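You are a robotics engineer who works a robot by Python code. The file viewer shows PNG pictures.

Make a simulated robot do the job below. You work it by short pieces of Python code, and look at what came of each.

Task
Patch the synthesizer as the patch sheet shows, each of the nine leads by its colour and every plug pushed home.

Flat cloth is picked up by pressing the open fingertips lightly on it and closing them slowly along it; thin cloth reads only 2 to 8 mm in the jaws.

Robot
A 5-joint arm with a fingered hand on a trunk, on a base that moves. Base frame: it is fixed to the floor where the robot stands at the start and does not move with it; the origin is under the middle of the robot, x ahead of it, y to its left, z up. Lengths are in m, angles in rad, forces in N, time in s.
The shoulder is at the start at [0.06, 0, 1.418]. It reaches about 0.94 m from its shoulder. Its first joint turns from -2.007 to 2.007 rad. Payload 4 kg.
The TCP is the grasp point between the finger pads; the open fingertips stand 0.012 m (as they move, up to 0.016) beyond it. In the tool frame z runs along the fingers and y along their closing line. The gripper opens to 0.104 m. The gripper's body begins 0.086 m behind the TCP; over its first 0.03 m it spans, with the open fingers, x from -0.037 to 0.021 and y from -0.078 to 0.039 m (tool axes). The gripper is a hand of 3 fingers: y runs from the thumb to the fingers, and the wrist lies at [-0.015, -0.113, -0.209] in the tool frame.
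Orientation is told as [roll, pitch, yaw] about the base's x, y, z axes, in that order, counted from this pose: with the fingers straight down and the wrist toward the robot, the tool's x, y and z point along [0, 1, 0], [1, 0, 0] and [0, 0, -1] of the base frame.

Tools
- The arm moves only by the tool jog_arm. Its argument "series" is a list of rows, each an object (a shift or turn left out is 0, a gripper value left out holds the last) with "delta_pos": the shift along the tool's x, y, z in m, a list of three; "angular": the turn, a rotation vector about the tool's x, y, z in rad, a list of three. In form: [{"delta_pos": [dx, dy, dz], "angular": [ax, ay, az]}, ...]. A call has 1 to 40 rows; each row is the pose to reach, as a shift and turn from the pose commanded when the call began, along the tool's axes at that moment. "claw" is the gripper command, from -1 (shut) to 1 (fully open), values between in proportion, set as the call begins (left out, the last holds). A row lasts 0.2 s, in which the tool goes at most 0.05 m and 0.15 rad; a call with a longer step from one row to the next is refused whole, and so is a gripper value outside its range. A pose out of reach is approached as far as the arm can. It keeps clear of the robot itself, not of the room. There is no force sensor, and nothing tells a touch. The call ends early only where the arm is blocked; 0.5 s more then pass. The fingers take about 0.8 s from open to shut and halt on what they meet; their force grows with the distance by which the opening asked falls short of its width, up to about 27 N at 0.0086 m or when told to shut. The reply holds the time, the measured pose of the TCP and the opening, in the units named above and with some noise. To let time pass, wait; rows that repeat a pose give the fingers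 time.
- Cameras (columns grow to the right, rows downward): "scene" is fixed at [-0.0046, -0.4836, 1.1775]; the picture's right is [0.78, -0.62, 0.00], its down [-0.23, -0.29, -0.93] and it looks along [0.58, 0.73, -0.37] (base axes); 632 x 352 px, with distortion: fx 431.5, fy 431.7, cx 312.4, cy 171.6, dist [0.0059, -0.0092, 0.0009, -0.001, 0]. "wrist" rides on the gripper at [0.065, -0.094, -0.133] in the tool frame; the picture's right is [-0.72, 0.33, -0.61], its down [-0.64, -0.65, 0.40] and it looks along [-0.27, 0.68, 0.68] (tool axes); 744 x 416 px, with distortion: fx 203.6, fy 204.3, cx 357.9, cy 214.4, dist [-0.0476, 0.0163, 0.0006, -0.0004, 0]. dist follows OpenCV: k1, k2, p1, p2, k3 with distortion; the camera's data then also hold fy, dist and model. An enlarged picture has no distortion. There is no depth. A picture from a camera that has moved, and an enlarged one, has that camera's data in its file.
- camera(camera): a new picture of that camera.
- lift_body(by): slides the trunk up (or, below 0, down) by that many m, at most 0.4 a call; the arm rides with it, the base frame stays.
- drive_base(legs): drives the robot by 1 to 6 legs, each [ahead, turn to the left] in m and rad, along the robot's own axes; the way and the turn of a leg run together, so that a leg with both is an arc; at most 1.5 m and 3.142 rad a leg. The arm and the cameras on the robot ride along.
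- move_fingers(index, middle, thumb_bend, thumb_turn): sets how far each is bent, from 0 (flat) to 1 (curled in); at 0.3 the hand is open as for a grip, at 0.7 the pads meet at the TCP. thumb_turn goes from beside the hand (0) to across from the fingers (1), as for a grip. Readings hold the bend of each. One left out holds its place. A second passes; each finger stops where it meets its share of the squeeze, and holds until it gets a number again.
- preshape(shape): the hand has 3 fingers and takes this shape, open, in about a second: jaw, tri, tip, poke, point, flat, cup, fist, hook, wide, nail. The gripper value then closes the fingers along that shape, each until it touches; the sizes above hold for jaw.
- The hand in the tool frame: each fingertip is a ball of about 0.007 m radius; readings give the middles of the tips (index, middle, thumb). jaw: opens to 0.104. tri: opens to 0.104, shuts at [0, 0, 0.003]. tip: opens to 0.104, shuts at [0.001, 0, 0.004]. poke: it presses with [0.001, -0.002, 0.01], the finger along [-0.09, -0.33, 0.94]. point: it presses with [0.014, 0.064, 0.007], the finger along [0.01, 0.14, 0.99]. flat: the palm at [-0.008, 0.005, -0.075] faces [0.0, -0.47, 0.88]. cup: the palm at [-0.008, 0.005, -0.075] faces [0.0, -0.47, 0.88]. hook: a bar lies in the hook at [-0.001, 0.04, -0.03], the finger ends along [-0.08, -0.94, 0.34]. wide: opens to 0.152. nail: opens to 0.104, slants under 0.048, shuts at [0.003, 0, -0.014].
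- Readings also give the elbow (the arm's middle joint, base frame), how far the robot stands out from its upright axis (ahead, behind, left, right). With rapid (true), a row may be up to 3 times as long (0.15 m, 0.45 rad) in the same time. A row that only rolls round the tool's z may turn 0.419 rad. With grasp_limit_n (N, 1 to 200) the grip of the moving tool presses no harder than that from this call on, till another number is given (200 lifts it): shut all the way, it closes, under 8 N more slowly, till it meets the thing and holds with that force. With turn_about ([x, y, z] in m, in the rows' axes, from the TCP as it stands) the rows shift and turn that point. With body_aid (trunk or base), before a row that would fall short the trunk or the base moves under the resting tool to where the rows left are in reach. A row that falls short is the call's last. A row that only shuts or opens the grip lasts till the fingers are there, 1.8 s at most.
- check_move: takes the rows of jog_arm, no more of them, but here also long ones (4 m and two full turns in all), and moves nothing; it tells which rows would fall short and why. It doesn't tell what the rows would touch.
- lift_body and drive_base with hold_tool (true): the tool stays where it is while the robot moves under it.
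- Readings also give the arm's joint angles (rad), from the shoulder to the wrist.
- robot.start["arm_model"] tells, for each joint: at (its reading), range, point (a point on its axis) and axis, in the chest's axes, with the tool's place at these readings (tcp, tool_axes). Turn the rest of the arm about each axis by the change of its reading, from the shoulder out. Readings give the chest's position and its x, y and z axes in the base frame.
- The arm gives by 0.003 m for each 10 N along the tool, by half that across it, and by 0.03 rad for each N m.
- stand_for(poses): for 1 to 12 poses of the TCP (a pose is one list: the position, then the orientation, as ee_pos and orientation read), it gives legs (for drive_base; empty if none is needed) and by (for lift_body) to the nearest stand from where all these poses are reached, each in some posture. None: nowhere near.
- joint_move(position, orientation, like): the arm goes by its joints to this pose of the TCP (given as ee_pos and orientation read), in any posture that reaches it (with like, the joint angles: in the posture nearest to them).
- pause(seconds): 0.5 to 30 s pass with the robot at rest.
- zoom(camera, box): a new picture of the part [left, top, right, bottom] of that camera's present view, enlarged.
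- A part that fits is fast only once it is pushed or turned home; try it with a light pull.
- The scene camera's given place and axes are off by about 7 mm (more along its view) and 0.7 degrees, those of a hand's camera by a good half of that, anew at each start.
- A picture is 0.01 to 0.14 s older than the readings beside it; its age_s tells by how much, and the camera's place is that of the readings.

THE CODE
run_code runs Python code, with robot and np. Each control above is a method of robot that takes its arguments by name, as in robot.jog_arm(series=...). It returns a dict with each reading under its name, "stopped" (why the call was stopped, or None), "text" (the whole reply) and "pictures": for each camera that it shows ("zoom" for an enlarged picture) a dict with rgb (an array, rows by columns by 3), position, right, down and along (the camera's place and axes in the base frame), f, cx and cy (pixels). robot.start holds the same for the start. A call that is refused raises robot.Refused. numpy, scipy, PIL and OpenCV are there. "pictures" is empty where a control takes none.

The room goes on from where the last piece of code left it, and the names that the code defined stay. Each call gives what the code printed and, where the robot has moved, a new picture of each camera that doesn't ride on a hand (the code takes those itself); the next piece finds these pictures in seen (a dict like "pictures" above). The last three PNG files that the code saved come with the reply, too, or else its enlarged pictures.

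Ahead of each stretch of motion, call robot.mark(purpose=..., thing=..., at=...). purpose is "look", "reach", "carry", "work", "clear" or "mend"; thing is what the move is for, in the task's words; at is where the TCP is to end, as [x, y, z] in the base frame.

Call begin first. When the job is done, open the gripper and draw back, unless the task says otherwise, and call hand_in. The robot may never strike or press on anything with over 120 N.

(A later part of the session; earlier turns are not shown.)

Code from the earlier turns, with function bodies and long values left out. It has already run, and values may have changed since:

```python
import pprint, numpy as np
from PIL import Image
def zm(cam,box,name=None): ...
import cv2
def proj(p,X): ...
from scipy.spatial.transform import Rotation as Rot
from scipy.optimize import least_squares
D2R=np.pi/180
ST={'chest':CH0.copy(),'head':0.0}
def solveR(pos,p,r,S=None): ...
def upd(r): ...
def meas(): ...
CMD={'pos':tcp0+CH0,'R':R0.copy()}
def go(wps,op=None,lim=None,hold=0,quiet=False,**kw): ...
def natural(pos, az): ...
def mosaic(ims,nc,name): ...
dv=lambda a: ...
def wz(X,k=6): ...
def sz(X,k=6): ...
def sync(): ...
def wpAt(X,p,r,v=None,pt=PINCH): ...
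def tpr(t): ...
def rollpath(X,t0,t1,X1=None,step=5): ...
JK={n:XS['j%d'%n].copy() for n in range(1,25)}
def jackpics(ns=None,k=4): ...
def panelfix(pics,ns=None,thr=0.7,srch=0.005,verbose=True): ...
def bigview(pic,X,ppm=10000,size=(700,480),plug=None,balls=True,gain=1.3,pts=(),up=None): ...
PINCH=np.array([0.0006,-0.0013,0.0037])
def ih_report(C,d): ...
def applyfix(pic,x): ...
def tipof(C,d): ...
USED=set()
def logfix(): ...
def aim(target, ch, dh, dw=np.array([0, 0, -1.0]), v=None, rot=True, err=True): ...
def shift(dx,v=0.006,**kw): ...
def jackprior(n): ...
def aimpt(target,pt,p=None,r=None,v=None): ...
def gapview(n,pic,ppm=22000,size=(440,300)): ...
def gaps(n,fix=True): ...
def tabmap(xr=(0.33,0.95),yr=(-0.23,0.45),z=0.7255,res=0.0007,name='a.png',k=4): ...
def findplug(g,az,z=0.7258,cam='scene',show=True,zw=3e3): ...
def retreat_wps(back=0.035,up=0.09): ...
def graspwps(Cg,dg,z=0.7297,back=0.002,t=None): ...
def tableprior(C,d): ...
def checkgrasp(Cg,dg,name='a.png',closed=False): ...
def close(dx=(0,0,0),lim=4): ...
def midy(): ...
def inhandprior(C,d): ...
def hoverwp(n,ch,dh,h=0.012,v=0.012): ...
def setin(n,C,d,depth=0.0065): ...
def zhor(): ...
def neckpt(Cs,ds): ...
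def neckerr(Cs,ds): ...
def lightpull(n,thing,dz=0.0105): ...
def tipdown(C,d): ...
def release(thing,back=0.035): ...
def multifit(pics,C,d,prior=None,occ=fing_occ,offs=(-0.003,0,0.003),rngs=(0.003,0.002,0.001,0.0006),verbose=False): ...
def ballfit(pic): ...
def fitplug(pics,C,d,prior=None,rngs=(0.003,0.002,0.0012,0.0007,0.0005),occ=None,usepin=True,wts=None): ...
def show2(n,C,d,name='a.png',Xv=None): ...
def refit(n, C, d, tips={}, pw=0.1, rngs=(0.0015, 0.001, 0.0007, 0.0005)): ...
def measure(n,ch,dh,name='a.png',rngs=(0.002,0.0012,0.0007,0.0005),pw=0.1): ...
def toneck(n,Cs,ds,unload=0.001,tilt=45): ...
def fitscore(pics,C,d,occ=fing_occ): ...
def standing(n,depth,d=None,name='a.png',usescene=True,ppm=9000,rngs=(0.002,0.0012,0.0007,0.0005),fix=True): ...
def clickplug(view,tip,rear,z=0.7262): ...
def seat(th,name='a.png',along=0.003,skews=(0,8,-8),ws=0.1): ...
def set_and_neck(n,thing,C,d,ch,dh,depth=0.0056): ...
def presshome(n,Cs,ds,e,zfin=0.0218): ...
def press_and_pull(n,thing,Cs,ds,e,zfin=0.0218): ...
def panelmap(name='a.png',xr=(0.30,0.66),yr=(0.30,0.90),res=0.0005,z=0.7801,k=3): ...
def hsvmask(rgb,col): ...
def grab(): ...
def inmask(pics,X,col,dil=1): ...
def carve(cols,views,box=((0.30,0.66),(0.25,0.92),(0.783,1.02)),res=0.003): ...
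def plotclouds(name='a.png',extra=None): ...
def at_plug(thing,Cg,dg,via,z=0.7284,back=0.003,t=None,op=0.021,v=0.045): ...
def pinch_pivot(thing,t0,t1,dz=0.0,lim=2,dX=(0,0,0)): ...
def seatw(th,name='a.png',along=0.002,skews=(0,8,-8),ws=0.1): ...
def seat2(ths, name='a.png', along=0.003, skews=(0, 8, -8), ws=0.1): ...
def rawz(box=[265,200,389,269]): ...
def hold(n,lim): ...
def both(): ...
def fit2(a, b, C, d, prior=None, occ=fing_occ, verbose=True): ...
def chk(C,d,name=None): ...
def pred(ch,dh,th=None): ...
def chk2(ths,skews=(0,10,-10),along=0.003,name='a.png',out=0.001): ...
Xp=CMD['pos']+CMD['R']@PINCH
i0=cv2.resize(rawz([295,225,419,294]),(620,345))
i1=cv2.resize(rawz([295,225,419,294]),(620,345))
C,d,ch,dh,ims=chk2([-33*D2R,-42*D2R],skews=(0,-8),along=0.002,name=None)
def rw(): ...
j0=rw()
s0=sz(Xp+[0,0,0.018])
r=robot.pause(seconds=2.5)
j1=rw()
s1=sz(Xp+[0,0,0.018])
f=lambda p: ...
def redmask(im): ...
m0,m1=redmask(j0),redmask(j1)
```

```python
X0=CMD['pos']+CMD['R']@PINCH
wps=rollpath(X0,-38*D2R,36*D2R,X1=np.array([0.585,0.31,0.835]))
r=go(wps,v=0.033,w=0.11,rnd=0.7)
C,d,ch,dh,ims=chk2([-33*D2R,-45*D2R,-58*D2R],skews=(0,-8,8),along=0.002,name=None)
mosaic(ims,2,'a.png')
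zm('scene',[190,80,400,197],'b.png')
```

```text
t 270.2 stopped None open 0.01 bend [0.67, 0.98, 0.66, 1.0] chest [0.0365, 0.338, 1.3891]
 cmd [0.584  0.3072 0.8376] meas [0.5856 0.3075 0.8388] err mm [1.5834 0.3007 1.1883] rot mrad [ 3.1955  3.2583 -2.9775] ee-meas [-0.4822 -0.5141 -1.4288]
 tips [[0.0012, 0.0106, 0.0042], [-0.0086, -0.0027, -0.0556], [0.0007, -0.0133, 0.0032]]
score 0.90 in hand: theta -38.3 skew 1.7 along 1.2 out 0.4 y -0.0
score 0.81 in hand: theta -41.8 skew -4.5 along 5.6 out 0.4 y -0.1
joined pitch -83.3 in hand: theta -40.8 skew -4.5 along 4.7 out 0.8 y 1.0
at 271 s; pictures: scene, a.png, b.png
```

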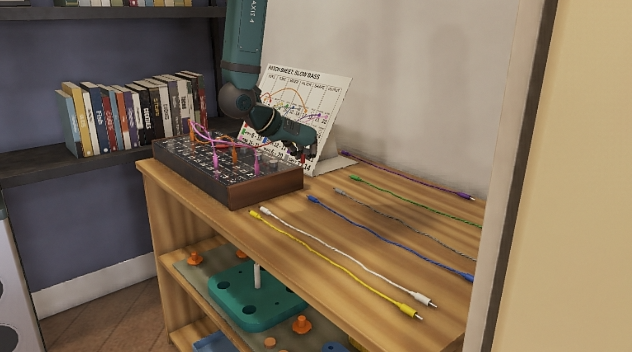

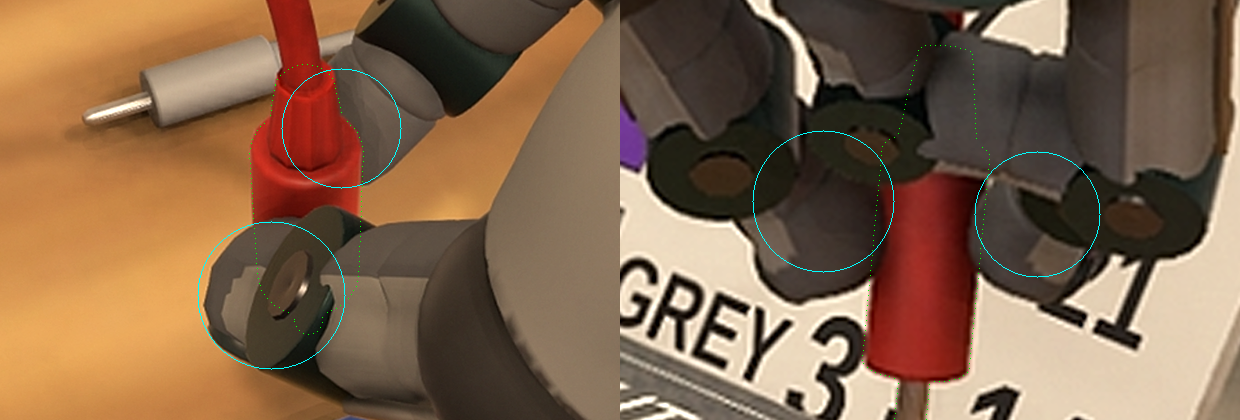

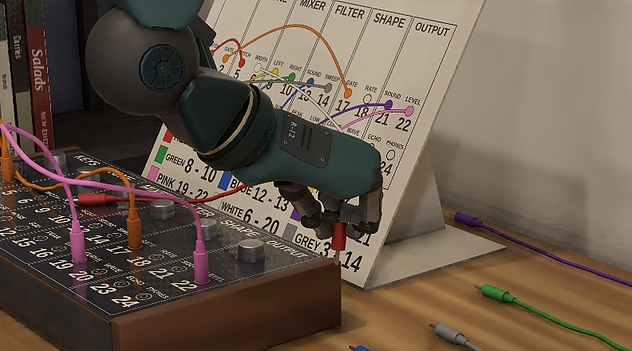

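```python
wps=[wpAt([0.575,0.39,0.858],*tpr(37*D2R)),wpAt([0.56,0.56,0.862],*tpr(37*D2R))]
r=go(wps,v=0.033,w=0.11,rnd=0.7)
C,d,ch,dh,ims=chk2([-28*D2R,-40*D2R,-55*D2R],skews=(0,-8,8),along=0.002,name=None)
mosaic(ims,2,'a.png')
zm('scene',[150,70,360,187],'b.png')
Image.fromarray(robot.camera(camera='wrist')['pictures']['wrist']['rgb']).save('c.png')
```

```text
t 273.4 stopped None open 0.01 bend [0.67, 0.97, 0.66, 1.0] chest [0.0365, 0.3381, 1.3891]
 cmd [0.5596 0.5577 0.865 ] meas [0.5596 0.5568 0.8652] err mm [-0.0001 -0.8917  0.1668] rot mrad [-1.2935  1.347  -3.8746] ee-meas [-1.1065  0.4645 -0.4015]
 tips [[0.0012, 0.0106, 0.0042], [-0.0082, -0.004, -0.0536], [0.0016, -0.0117, 0.0033]]
score 0.96 in hand: theta -37.0 skew -0.1 along 1.7 out 1.2 y 0.8
score 0.86 in hand: theta -39.3 skew -8.0 along 3.2 out -3.9 y 0.7
joined pitch -81.7 in hand: theta -39.6 skew -7.9 along 4.0 out 2.0 y 2.4
at 273 s; pictures: scene, a.png, b.png, c.png
```

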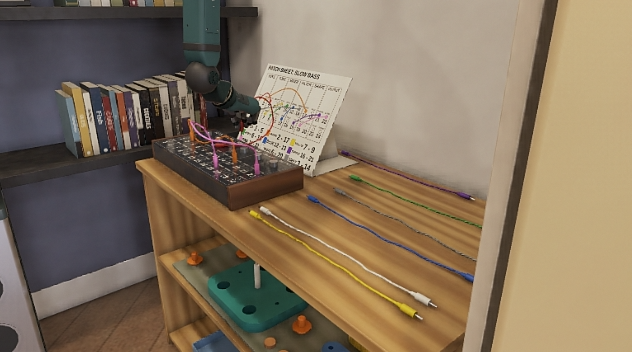

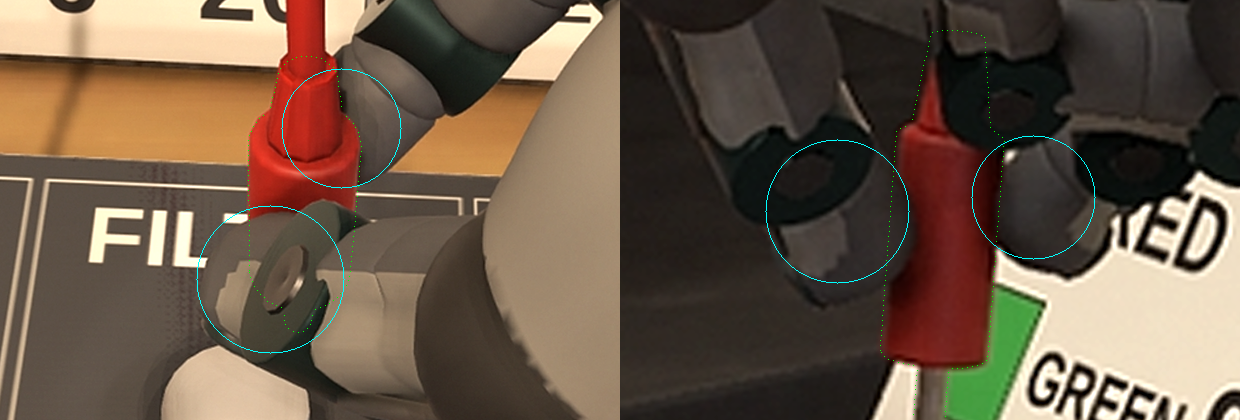

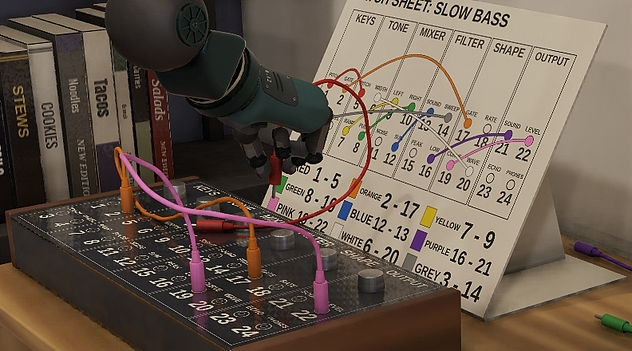

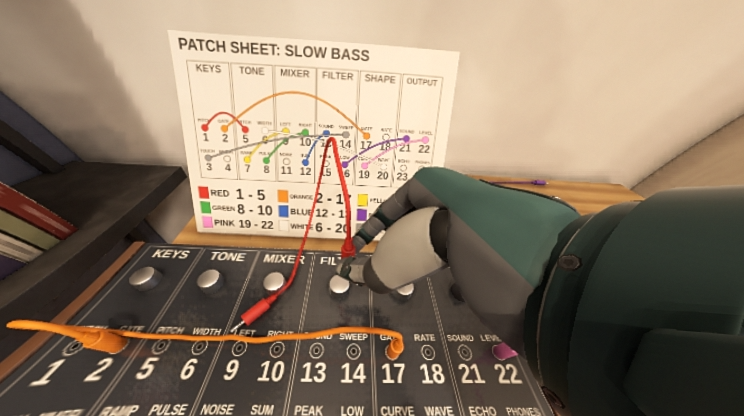

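```python
dh=np.array([np.sin(-38*D2R),-0.05,np.cos(-38*D2R)]);dh/=np.linalg.norm(dh)
ch=PINCH+dh*0.003+np.array([np.cos(38*D2R),0,np.sin(38*D2R)])*0.001+[0,0.001,0]
hw=hoverwp(5,ch,dh,h=0.016)
r=go([wpAt([0.515,0.69,0.852],*tpr(38*D2R)),(hw[0]+[0,0,0.008],hw[1],hw[2],0.02),hw],v=0.033,w=0.11,rnd=0.7)
C,d,ch,dh=measure(5,ch,dh)
zm('scene',[150,90,290,168],'b.png')
Image.fromarray(robot.camera(camera='wrist')['pictures']['wrist']['rgb']).save('c.png')
```

```text
t 275.8 stopped None open 0.0099 bend [0.67, 0.97, 0.66, 1.0] chest [0.0365, 0.3382, 1.3891]
 cmd [0.4994 0.7297 0.8289] meas [0.499  0.7289 0.8283] err mm [-0.3917 -0.8003 -0.5382] rot mrad [ 0.308   1.3561 -4.2507] ee-meas [ 0.5793  1.4618 -0.3199]
 tips [[0.0012, 0.0106, 0.0042], [-0.0082, -0.004, -0.0536], [0.0003, -0.0114, 0.0033]]
panelfix [6, 7, 8, 4, 9, 1, 11, 3, 12] mm/mrad [ 1.6615 -1.7409 -2.3347  1.5686 -1.8796  0.9688] rms 0.04532133930449332
cands [(1.59, [-2.9, -1.9, 15.2]), (1.59, [-3.0, -1.9, 15.3]), (1.58, [-2.9, -1.8, 15.2]), (1.58, [-2.9, -1.7, 15.2]), (1.38, [1.3, -1.1, 15.0])]
tip-jack mm [-2.9414 -1.8716 15.2492] d [-0.0605 -0.0537 -0.9967] score 0.82 0.77 true-cmd [ 1.3547 -2.5593 -2.8882]
in hand: theta -41.1 skew -6.5 along 1.9 out 1.0 y -0.0
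at 276 s; pictures: scene, a.png, b.png, c.png
```

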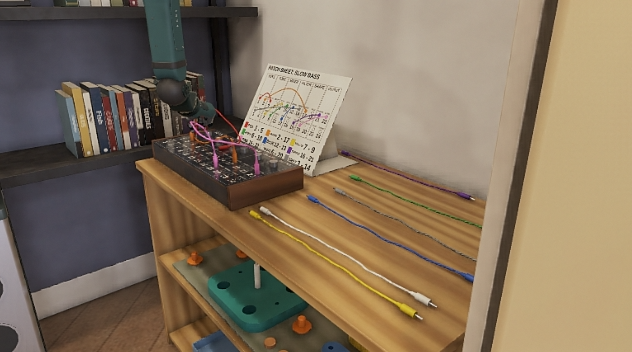

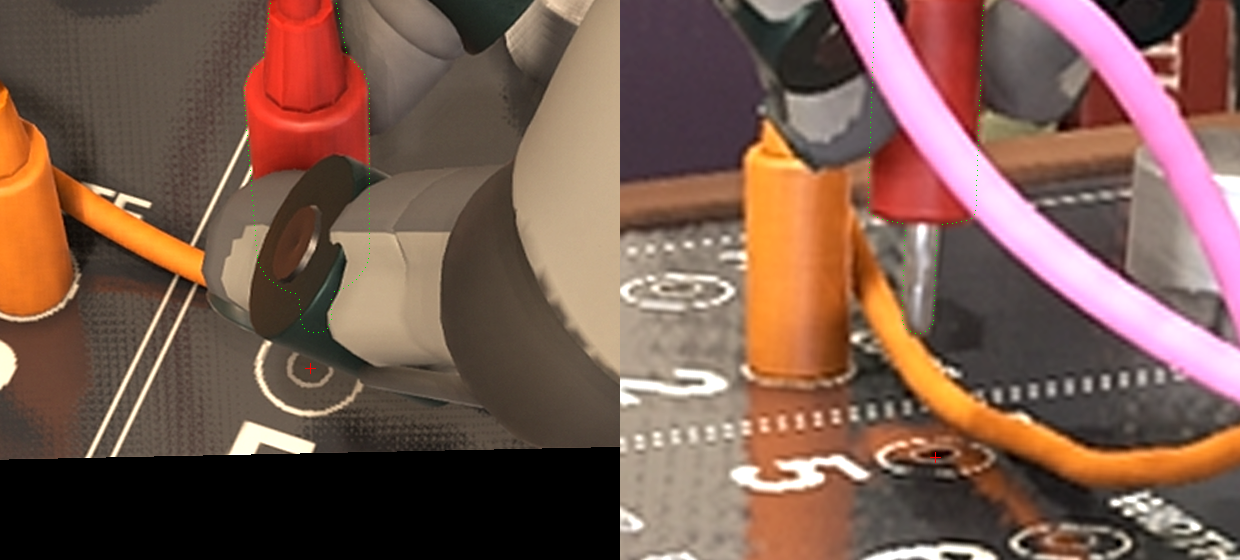

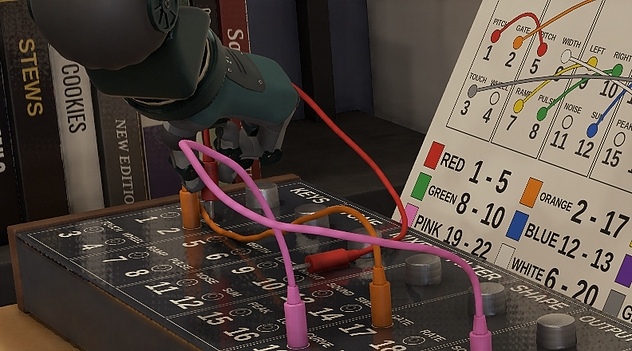

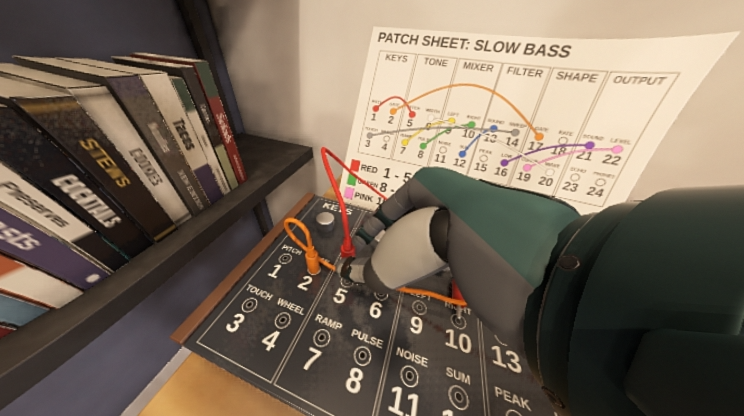

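```python
def cmask(rgb,col):
    h=cv2.cvtColor(rgb,cv2.COLOR_RGB2HSV).astype(int);H,S_,V_=h[...,0],h[...,1],h[...,2]
    if col=='orange': return (H>=9)&(H<=22)&(S_>170)&(V_>130)
def cordnear(n,col,pics,box=((-0.02,0.03),(-0.07,0.035),(0.001,0.035))):
    g=np.stack(np.meshgrid(*[np.arange(a_,b_,0.0007) for a_,b_ in box],indexing='ij'),-1).reshape(-1,3);X=g+JK[n];ok=np.ones(len(X),bool)
    for p_ in pics:
        m=cmask(p_['rgb'],col);uv=np.round(proj(p_,X)).astype(int);h,w=m.shape
        ins=(uv[:,0]>=0)&(uv[:,0]<w)&(uv[:,1]>=0)&(uv[:,1]<h);k=np.zeros(len(X),bool);k[ins]=m[uv[ins,1],uv[ins,0]];ok&=k
    G=g[ok]*1e3
    for y in np.arange(-65,35,5):
        s=G[abs(G[:,1]-y)<1]
        if len(s): print('dy %d: dx %.1f (%.1f..%.1f) z %.1f'%(y,np.median(s[:,0]),s[:,0].min(),s[:,0].max(),np.median(s[:,2])))
cordnear(5,'orange',[applyfix(wz(JK[6],3),ST['fix']),sz(JK[6]+[0,0,0.01])])
```

```text
dy -65: dx 5.9 (3.1..8.0) z 18.5
dy -60: dx 5.2 (3.1..8.0) z 16.4
dy -55: dx 5.5 (3.1..8.0) z 14.3
dy -50: dx 4.1 (3.1..5.9) z 12.6
dy 10: dx -8.8 (-10.9..-6.7) z 29.0
dy 15: dx -4.6 (-10.9..3.1) z 22.7
dy 20: dx 1.7 (-9.5..10.1) z 12.9
dy 25: dx -1.1 (-13.0..10.8) z 19.2
dy 30: dx -6.0 (-10.9..11.5) z 16.4
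at 276 s; pictures: 1203_zoom.png, 1204_zoom.png
```

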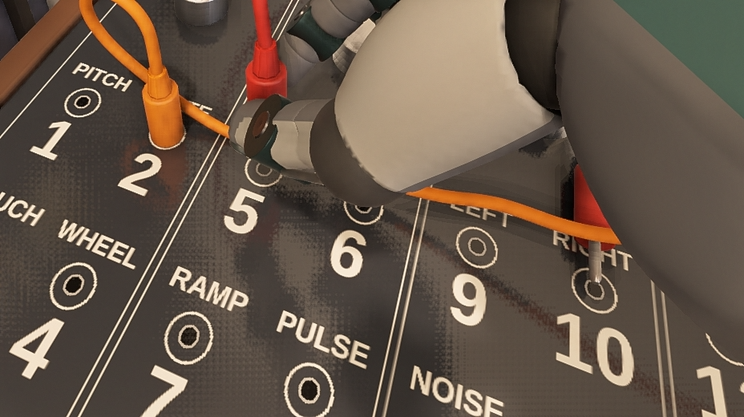

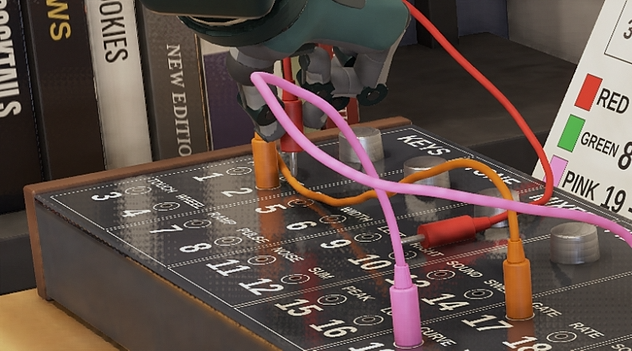

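```python
w0=aim(JK[5]+[0,0,0.0022],ch,dh);w1=(w0[0]+[0.014,-0.004,0],w0[1],w0[2],0.008)
robot.mark(purpose='work',thing='red plug over jack 5, orange cord nudged aside',at=[float(x) for x in w0[0]])
r=go([(w0[0]+[-0.001,0,0],w0[1],w0[2],0.006),w1,(w0[0],w0[1],w0[2],0.008)],w=0.06)
C,d,ch,dh=measure(5,ch,dh)
```

```text
t 277.6 stopped None open 0.0099 bend [0.67, 0.97, 0.66, 1.0] chest [0.0365, 0.3382, 1.3891]
 cmd [0.5005 0.73   0.8158] meas [0.5017 0.7296 0.8162] err mm [ 1.2583 -0.4012  0.3906] rot mrad [-2.357  1.69  -2.922] ee-meas [-1.449   1.2409 -1.2633]
 tips [[0.0012, 0.0106, 0.0042], [-0.0082, -0.004, -0.0536], [0.0003, -0.0114, 0.0033]]
panelfix [7, 8, 4, 9, 1, 11, 3] mm/mrad [ 1.2515 -2.3876 -2.3225  0.9825 -0.9541 -0.4571] rms 0.03407720314043544
cands [(1.59, [1.1, -1.8, 2.8]), (1.59, [1.1, -1.8, 2.8]), (1.58, [1.1, -1.9, 2.8]), (1.58, [1.1, -1.9, 2.8]), (1.26, [-3.1, -2.7, 3.1])]
tip-jack mm [ 1.0934 -1.8107  2.7844] d [-0.0146 -0.0533 -0.9985] score 0.81 0.77 true-cmd [ 2.5097 -2.7888 -1.9319]
in hand: theta -43.9 skew -7.3 along 2.2 out 1.0 y 0.3
at 278 s; pictures: scene, a.png
```

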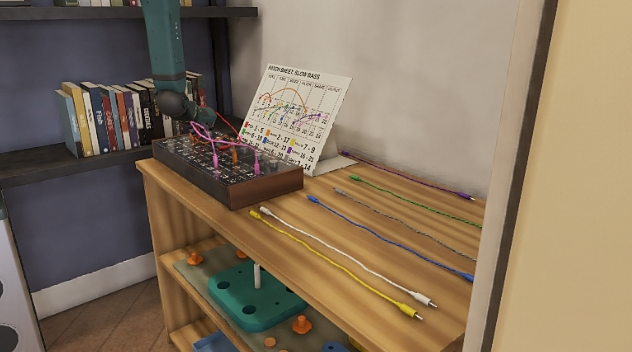

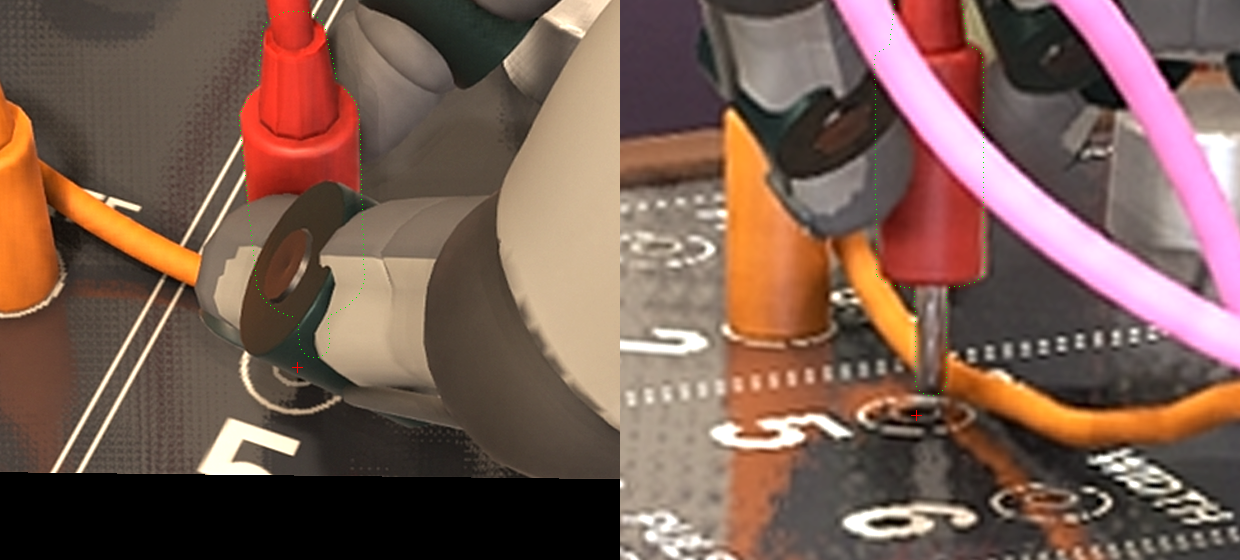

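```python
def avgz(X,n=4):
    ps=[sz(X) for i in range(n)];p=dict(ps[0]);p['rgb']=np.mean([q['rgb'] for q in ps],0).astype(np.uint8);return p
def mirrorview(n,C,d,name='a.png',ppm=22000):
    b=avgz(JK[n]+[0,0,0.008]);t=tipof(C,d);tm=t.copy();tm[2]=2*JK[n][2]-t[2];ft=t.copy();ft[2]=JK[n][2]
    im=bigview(b,JK[n],ppm,(620,700),balls=False,pts=[JK[n],t,tm],up=[0,0,1],gain=1.5)
    im2=bigview(b,JK[n],ppm,(620,700),balls=False,up=[0,0,1],gain=2.0)
    mosaic([im,im2],2,name)
mirrorview(5,C,d)
```

```text
at 278 s; pictures: a.png
```

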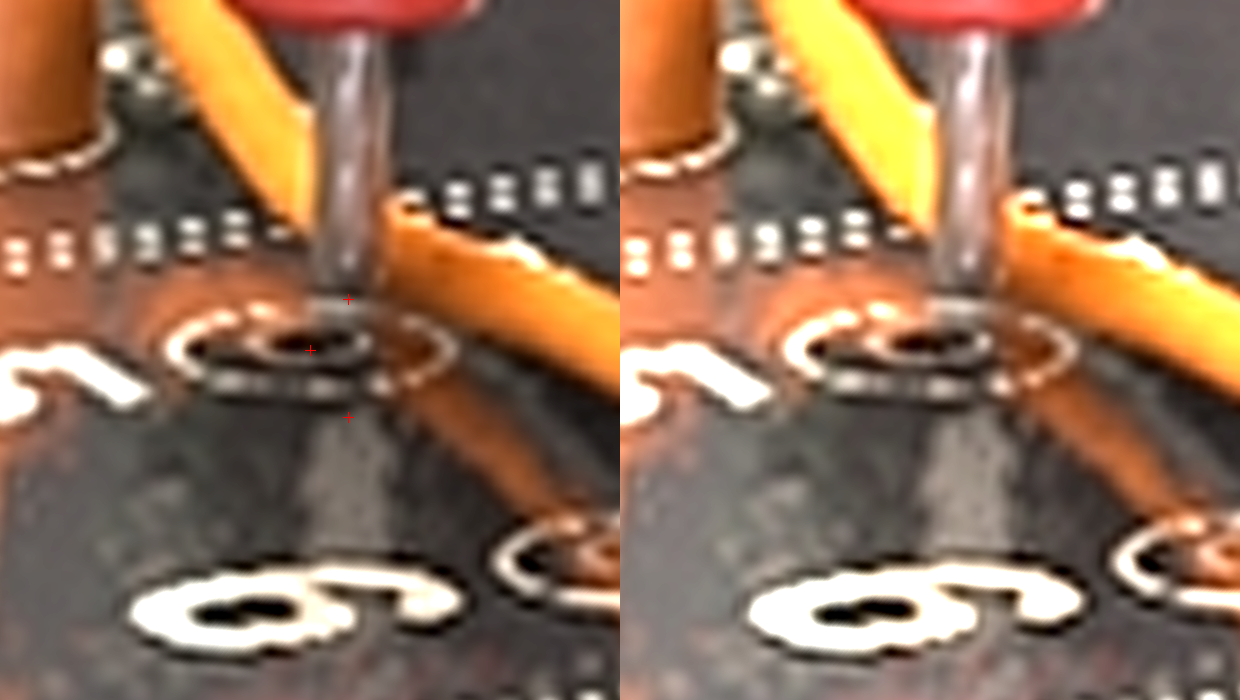

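```python
Cs,ds,e=set_and_neck(5,'red plug',C,d,ch,dh)
```

```text
t 279.1 stopped None open 0.0111 bend [0.68, 0.98, 0.66, 1.0] chest [0.0362, 0.338, 1.3892]
 cmd [0.4994 0.7318 0.8074] meas [0.4999 0.7315 0.8083] err mm [ 0.4921 -0.2325  0.8939] rot mrad [ 0.2373  0.6805 -4.4346] ee-meas [-0.2894  0.4616 -0.7822]
 tips [[0.0008, 0.009, 0.0033], [-0.0082, -0.004, -0.0536], [0.0008, -0.0112, 0.0032]]
panelfix [7, 8, 4, 9, 1, 11, 3, 12] mm/mrad [ 1.6862 -2.1395 -2.4401  1.505  -0.364   0.5629] rms 0.03740642137108139
cands [(1.48, [-0.4, 0.4, -3.7]), (1.48, [-0.5, 0.4, -3.7]), (1.48, [-0.5, 0.5, -3.7]), (1.48, [-0.4, 0.5, -3.8]), (1.08, [-4.7, -2.9, -3.7])]
tip-jack mm [-0.4353  0.4213 -3.7297] d [ 0.0003 -0.0636 -0.998 ] score 0.78 0.70 true-cmd [ 2.1783 -2.372  -1.5462]
in hand: theta -44.7 skew -6.6 along 0.7 out 1.2 y -0.2
panelfix [7, 8, 4, 9, 1, 11, 3, 12] mm/mrad [ 0.2356 -2.5028 -2.5985  1.1423 -1.549  -0.8901] rms 0.040143741925639964
cands [(1.43, [-0.012, -0.075]), (1.42, [-0.012, -0.075]), (0.75, [0.019, 0.014]), (0.74, [0.022, 0.026]), (0.74, [0.021, 0.007]), (0.74, [0.029, 0.027]), (0.73, [0.035, 0.079])]
gap mm 9.8 lean [-0.0121 -0.0751 -0.9971] C-jack [-0.3577  2.1939 22.4886]
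neck err: fwd 0.5 side 0.7 up -0.1
at 281 s; pictures: scene, b.png, a.png
```

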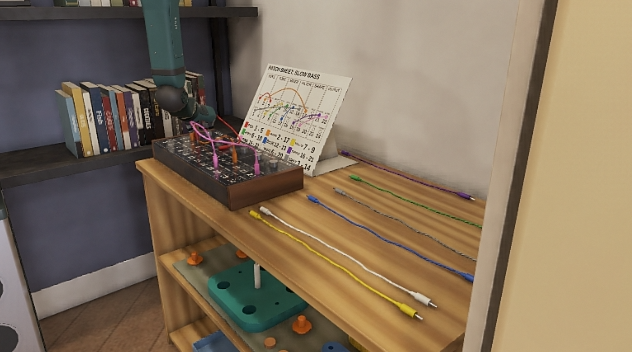

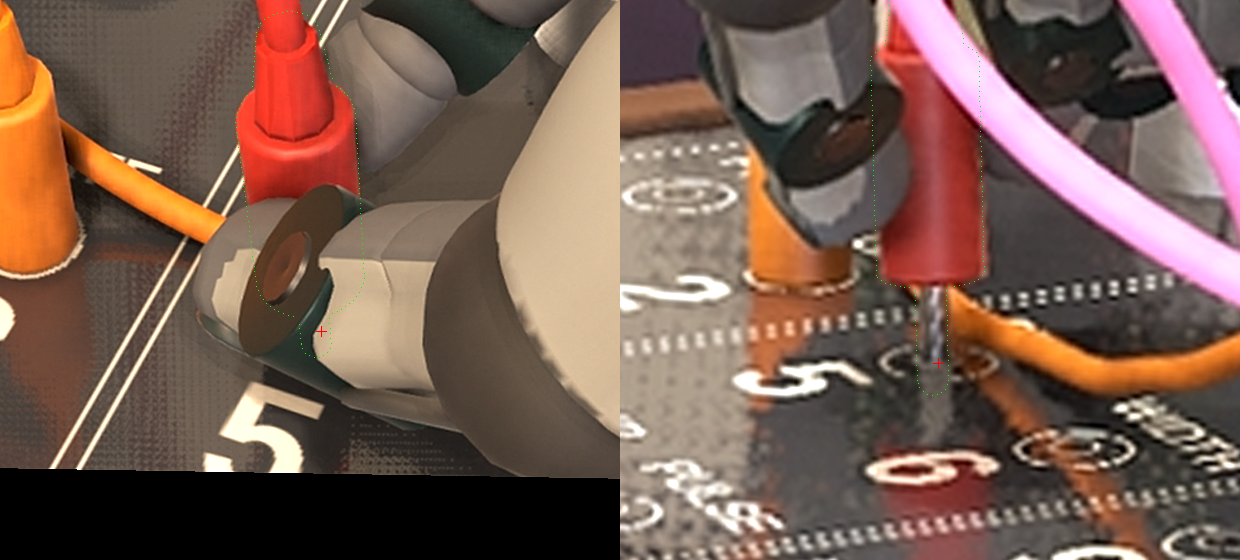

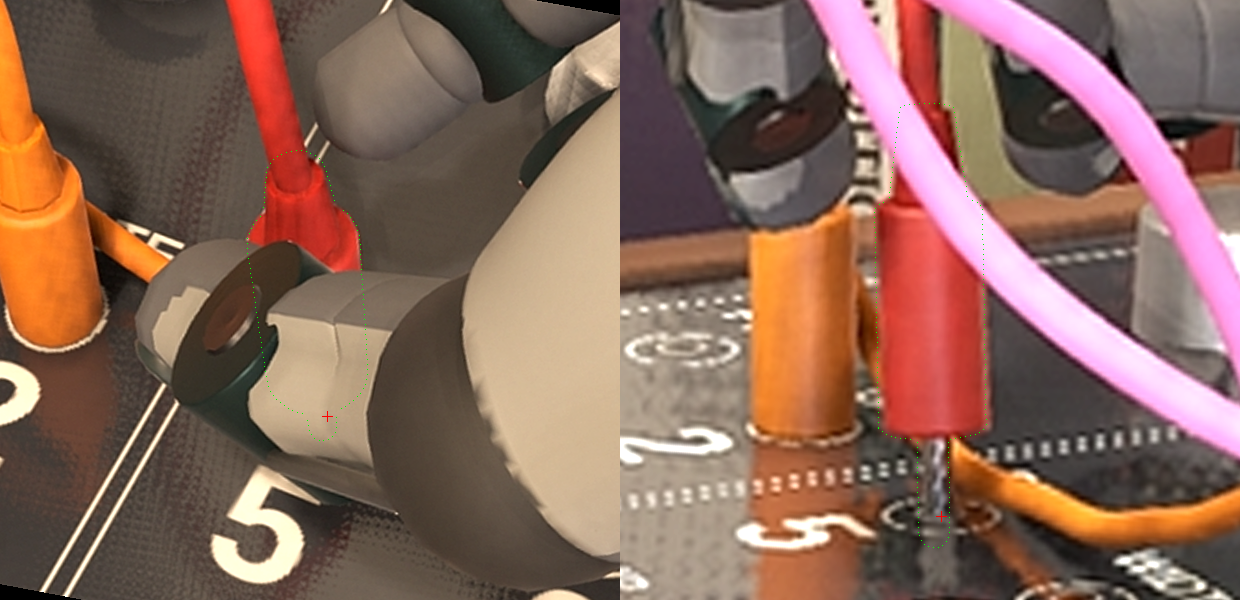

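```python
press_and_pull(5,'red plug',Cs,ds,e)
```

```text
neck pinch [[0.0016, 0.0069, 0.0038], [-0.0093, -0.0036, -0.0511], [-0.0002, -0.0083, 0.0025]]
None [[0.0016, 0.0069, 0.0038], [-0.0078, -0.0018, -0.0586], [0.0016, -0.009, 0.0029]]
pinch-jack [ 0.5704 -0.3537 27.9465] true-cmd [ 2.6338 -2.1415  3.7775] chest tilt 0.0008 0.0007
deflection 6.1 pinch height 27.9
pinch-jack [-0.0428 -0.7335 31.5843] true-cmd [ 2.038  -2.501  -2.7122] chest tilt -0.0001 -0.0003
at 286 s; pictures: scene, a.png
```

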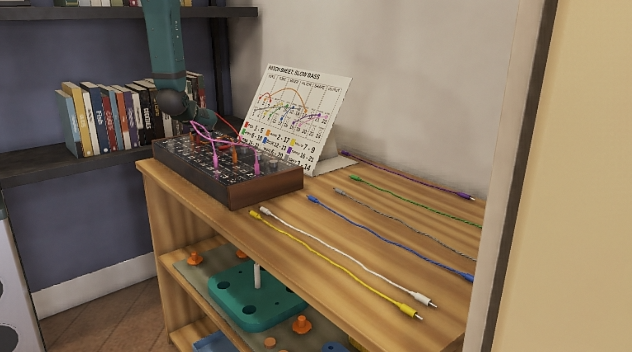

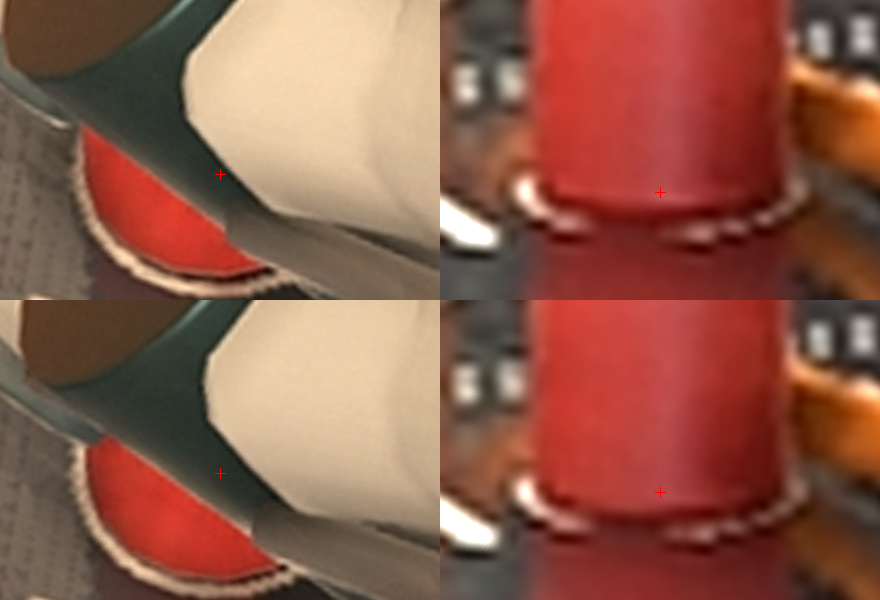

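```python
r=release('red plug in jack 5')
P,R=meas();ST['P'],ST['R']=P,R
ns=[m for m in (9,11,12,8,7,6,4,1,3) if m not in USED]
x,ob=panelfix(jackpics(ns,4),ns,thr=0.62)
g=np.array([0.525,0.62,0.787])
a=applyfix(wz(g,2),x);b=sz(g,4)
mosaic([cv2.resize(a['rgb'],(744,416)),cv2.resize(b['rgb'],(744,416))],1,'a.png')
Image.fromarray(robot.camera(camera='wrist')['pictures']['wrist']['rgb']).save('c.png')
```

```text
panelfix [9, 11, 12, 8, 7, 4, 1, 3] mm/mrad [ 0.9422 -2.0472 -2.7583  0.6681 -1.634   0.1074] rms 0.03726426091442559
at 288 s; pictures: scene, a.png, c.png
```

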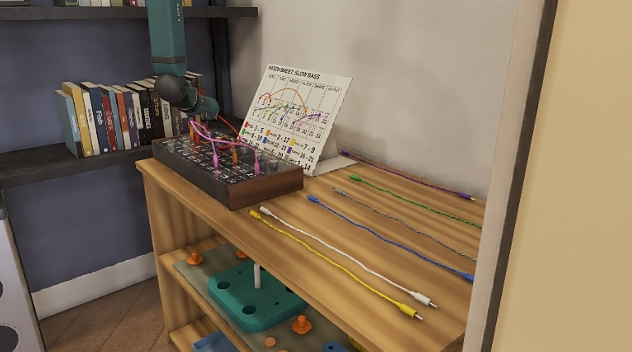

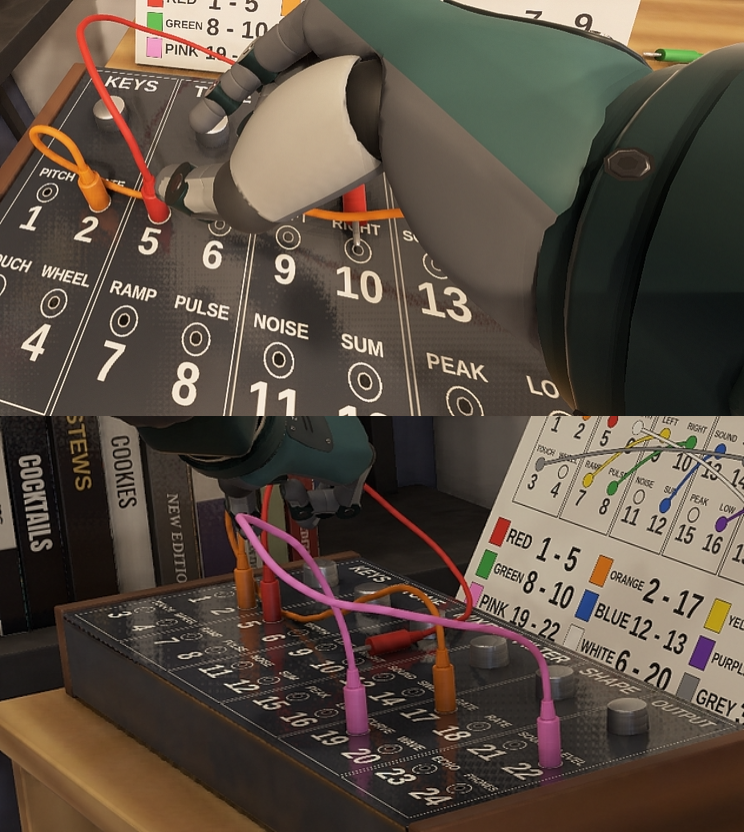

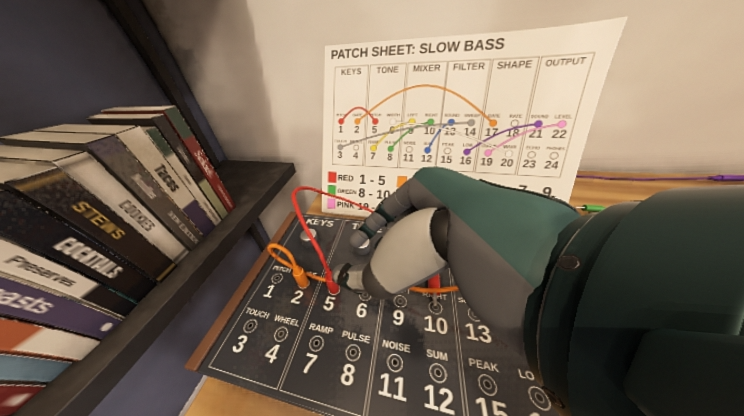

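```python
g=np.array([0.530,0.617,0.787])
a=applyfix(wz(g,5),x);b=sz(g)
best=[]
for az in (165,175,185):
    C,d=multifit([b],g,dv(az),prior=lambda C,d:[(C[2]-0.7865)*2e3,d[2]*5]);best.append((fitscore([b],C,d),C,d));print(best[-1])
s,C,d=max(best,key=lambda t:t[0]);print(np.arctan2(d[1],d[0])/D2R)
mosaic([bigview(p_,C,6000,(620,420),plug=(C,d),balls=False,up=[0,0,1]) for p_ in (a,b)],2,'a.png')
Cr,dr=C,d
```

```text
(0.7350974864689936, array([0.5294, 0.6261, 0.786 ]), array([-0.9325,  0.3394, -0.1234]))
(0.8311400719977927, array([0.5288, 0.6249, 0.7862]), array([-0.9769, -0.2097,  0.0414]))
(0.8341177288289003, array([0.5287, 0.625 , 0.7862]), array([-0.9751, -0.2169,  0.0453]))
-167.46053376647419
at 288 s; pictures: a.png
```

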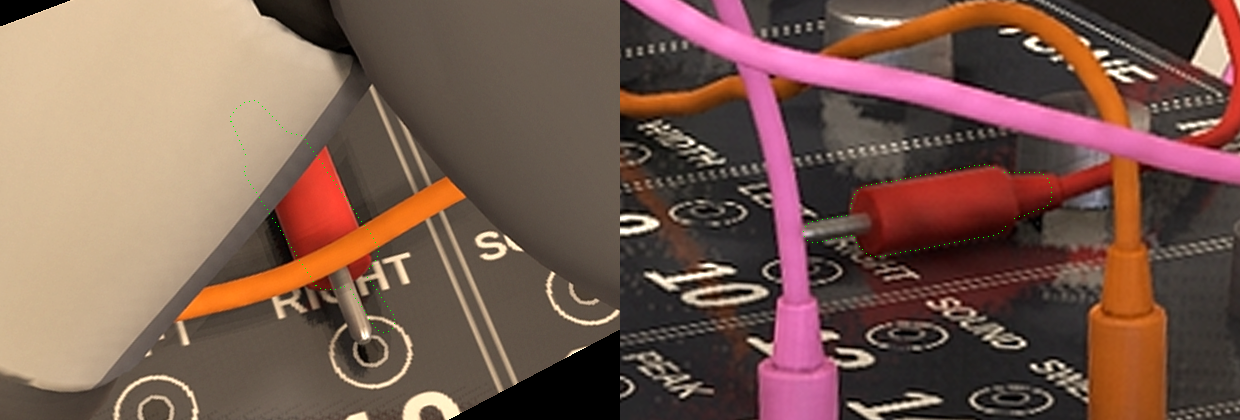

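```python
C,d,Cs_,ds_=fit2(a,b,Cr,dr);Cr,dr=C,d
az=np.arctan2(dr[1],dr[0]);pn,rn,tn=natural(Cr,az);print(tn/D2R)
def natural2(pos,az,t0):
    f=lambda t:[solveR(pos,*tpr(t[0]))[0][:2,1]@[np.cos(az),np.sin(az)]]
    return least_squares(f,[t0],bounds=(-1.4,1.4)).x[0]
print(natural2(Cr,az,-0.9)/D2R)
for t in (-40,-45,-50,-55):
    R_=solveR(Cr,*tpr(t*D2R))[0];print(t,'y az',np.arctan2(R_[1,1],R_[0,1])/D2R,'cam',Cr+R_@[0.065,-0.094,-0.137],'wrist',Cr+R_@[-0.015,-0.113,-0.213])
X0=CMD['pos']+CMD['R']@PINCH;print(X0)
X1=np.array([0.522,0.652,0.845])
robot.mark(purpose='reach',thing='red lead, second plug',at=[float(v) for v in Cr])
wps=rollpath(X0,45*D2R,-48*D2R,X1=X1)
for i,w_ in enumerate(wps): wps[i]=(w_[0]+[0,0,0.02*np.sin(np.pi*(i+1)/len(wps))],w_[1],w_[2])
r=go(wps,op=0.02,lim=4,w=0.135,rnd=0.6)
P,R=meas();ST['P'],ST['R']=P,R
ns=[m for m in (9,11,12,8,7,6,13,14,15) if m not in USED]
x,ob=panelfix(jackpics(ns,4),ns,thr=0.62)
a=applyfix(wz(Cr,5),x);b=sz(Cr)
C,d,Cs_,ds_=fit2(a,b,Cr,dr)
mosaic([bigview(p_,C,6000,(620,420),plug=(c_,d_),balls=False,up=[0,0,1]) for p_,c_,d_ in zip((a,b),Cs_,ds_)],2,'a.png')
Image.fromarray(robot.camera(camera='wrist')['pictures']['wrist']['rgb']).resize((1116,624),Image.LANCZOS).save('c.png')
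zm('scene',[130,60,340,177],'b.png')
```

```text
view score 0.00 [0.5309 0.6259 0.7873] az -167.5 pitch 2.6
view score 0.83 [0.5288 0.625  0.7862] az -167.8 pitch 2.4
joined [0.5303 0.626  0.7863] miss [1.1 1.1] az -167.4 pitch 2.5 tip [0.5047 0.6203 0.7875]
-80.21409088582445
-80.21408840556079
-40 y az 76.25025268580448 cam [0.374  0.5675 0.8495] wrist [0.3816 0.5461 0.9591]
-45 y az 79.2469808332343 cam [0.3724 0.5603 0.8372] wrist [0.3716 0.5411 0.9475]
-50 y az 81.78559632810916 cam [0.3716 0.554  0.8246] wrist [0.3622 0.5361 0.9347]
-55 y az 83.9185489397199 cam [0.3716 0.5484 0.8117] wrist [0.3533 0.5312 0.9208]
[0.4974 0.7084 0.8512]
t 292.0 stopped None open 0.0193 bend [0.61, 0.93, 0.62, 1.0] chest [0.0359, 0.3382, 1.3882]
 cmd [0.5198 0.6535 0.8479] meas [0.5212 0.6539 0.8477] err mm [ 1.4154  0.3127 -0.1945] rot mrad [-2.8686  2.3043  2.2894] ee-meas [ 0.0814  1.345  -0.5271]
 tips [[-0.0007, 0.017, 0.0034], [-0.0092, -0.0048, -0.0475], [-0.0004, -0.0174, 0.0026]]
panelfix [9, 11, 12, 8, 7, 6, 13, 14] mm/mrad [ 1.6261 -2.4602 -0.6781 -1.9772  0.7639 -1.0503] rms 0.036689876871668144
view score 0.88 [0.5299 0.6248 0.7856] az -177.8 pitch -0.6
view score 0.83 [0.5295 0.6263 0.7858] az -167.8 pitch 2.5
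joined [0.5285 0.6243 0.7865] miss [0. 0.] az -177.5 pitch -0.9 tip [0.5023 0.6232 0.7861]
at 292 s; pictures: scene, a.png, c.png, b.png
```

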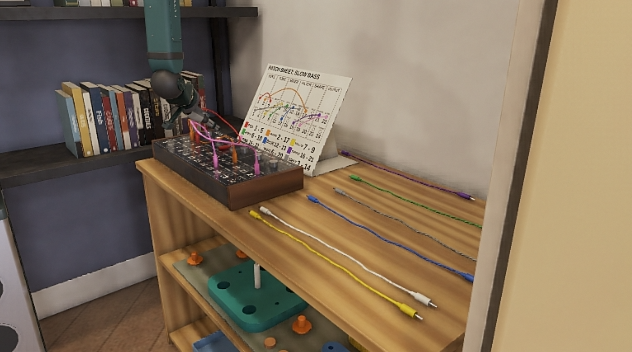

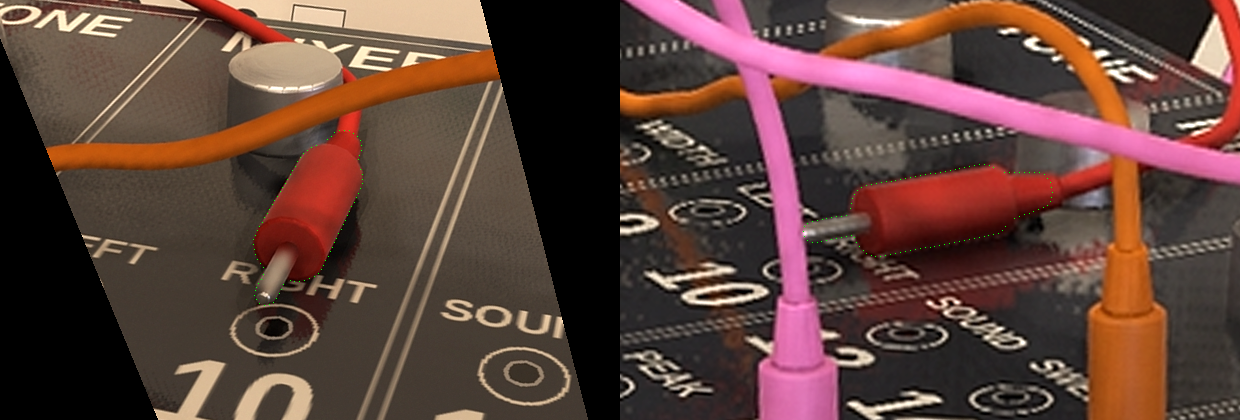

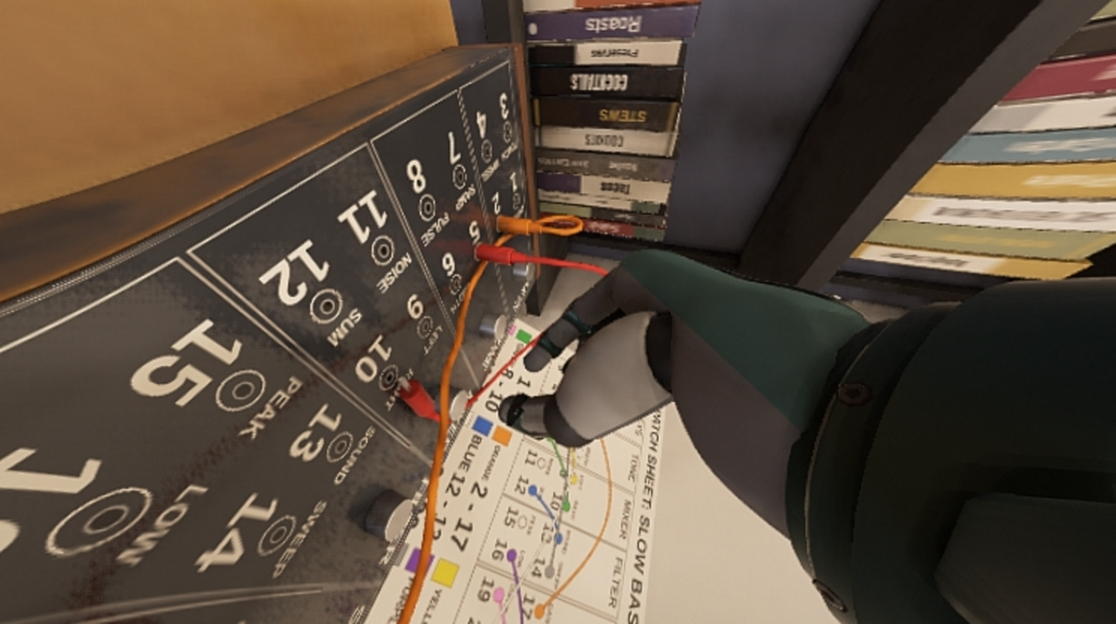

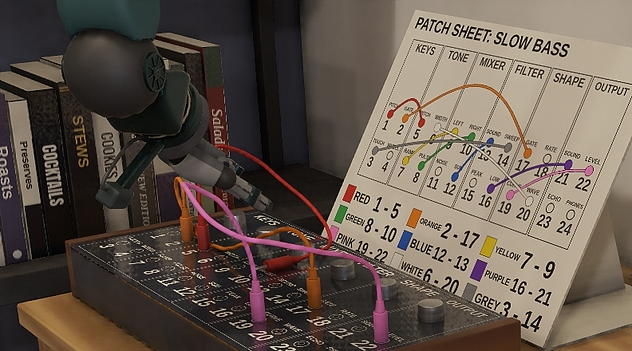

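```python
Cr=np.array([0.5285,0.6243,0.7863]);dr=dv(182.5)
E1=ST['P']+x[:3]-CMD['pos'];print(E1)
tg=-51*D2R
Xg=Cr-0.0025*dr;Xg[2]=0.7881;Xg=Xg-E1
r=go([wpAt(Xg+[0.004,0.003,0.035],*tpr(tg),0.02),wpAt(Xg+[0,0,0.010],*tpr(tg),0.015),wpAt(Xg,*tpr(tg),0.007)],rnd=0.6)
def fixnow(ns):
    P,R=meas();ST['P'],ST['R']=P,R;ST['P0']=P.copy();ns=[m for m in ns if m not in USED]
    x,ob=panelfix(jackpics(ns,4),ns,thr=0.62);ST['fix']=x;ST['P'],ST['R']=P+x[:3],Rot.from_rotvec(x[3:]).as_matrix()@R;return x
x=fixnow([11,12,8,7,15,13,14,9,6])
Xt=ST['P']+ST['R']@PINCH;a=applyfix(wz(Xt),x);b=sz(Xt)
C,d=multifit([a],Cr,dr,prior=lambda C,d:[(C[2]-0.7863)*3e3,d[2]*30]);ch,dh=ih_report(C,d);print(Xt,C,fitscore([a],C,d),r['chest axes'])
mosaic([bigview(p_,Xt,9000,(620,420),plug=(C,d)) for p_ in (a,b)],2,'a.png')
```

```text
[ 0.003  -0.0021 -0.0009]
t 293.4 stopped None open 0.0193 bend [0.61, 0.93, 0.62, 1.0] chest [0.0358, 0.3382, 1.3882]
 cmd [0.5251 0.6272 0.7914] meas [0.5259 0.6252 0.7914] err mm [ 0.8294 -2.0138  0.0677] rot mrad [-0.2944  2.2172 -0.4511] ee-meas [-0.8943  2.7843  0.7683]
 tips [[-0.0007, 0.017, 0.0034], [-0.0092, -0.0048, -0.0475], [-0.0004, -0.0174, 0.0026]]
panelfix [11, 12, 8, 15, 13, 14, 9] mm/mrad [ 1.4782 -0.9781 -0.6193 -1.8448 -0.1241 -1.9568] rms 0.03179918478143124
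in hand: theta 149.9 skew -11.9 along 10.4 out 3.1 y -2.3
[0.5297 0.6226 0.788 ] [0.5191 0.6195 0.7865] 0.6691334433893641 [[1.0, -0.0094, 0.0], [0.0094, 1.0, -0.0002], [0.0, 0.0002, 1.0]]
at 293 s; pictures: scene, a.png
```

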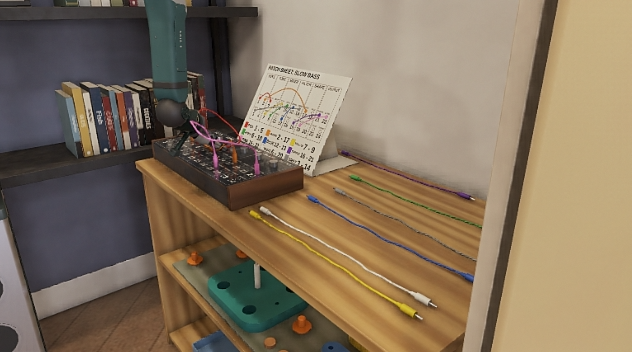

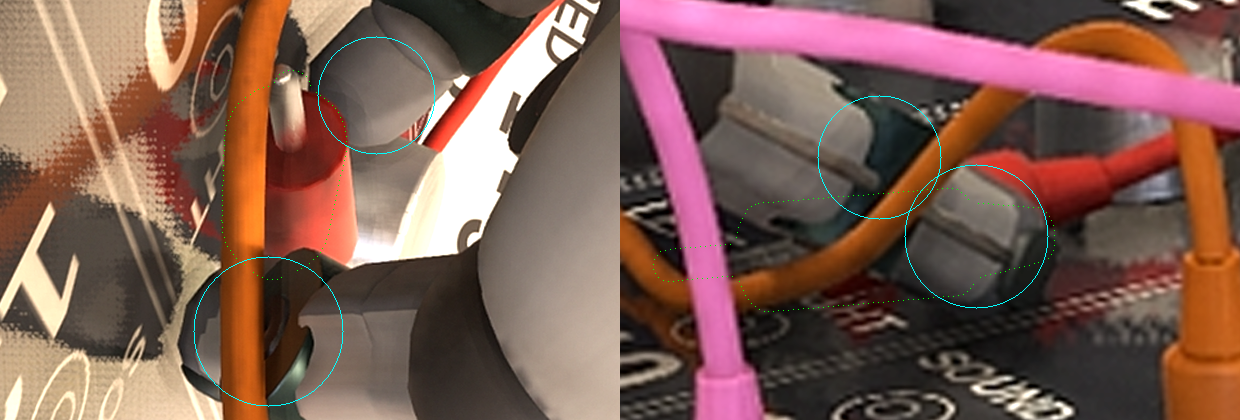

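```python
mosaic([bigview(p_,Xt,9000,(620,420),plug=(Cr,dr)) for p_ in (a,b)]+[cv2.resize(wz(Xt,2.5)['rgb'],(620,347)),cv2.resize(sz(Xt,5)['rgb'],(620,347))],2,'a.png');ih_report(Cr,dr)
```

```text
in hand: theta 140.9 skew -9.9 along 1.1 out 1.7 y 1.7
at 293 s; pictures: a.png
```

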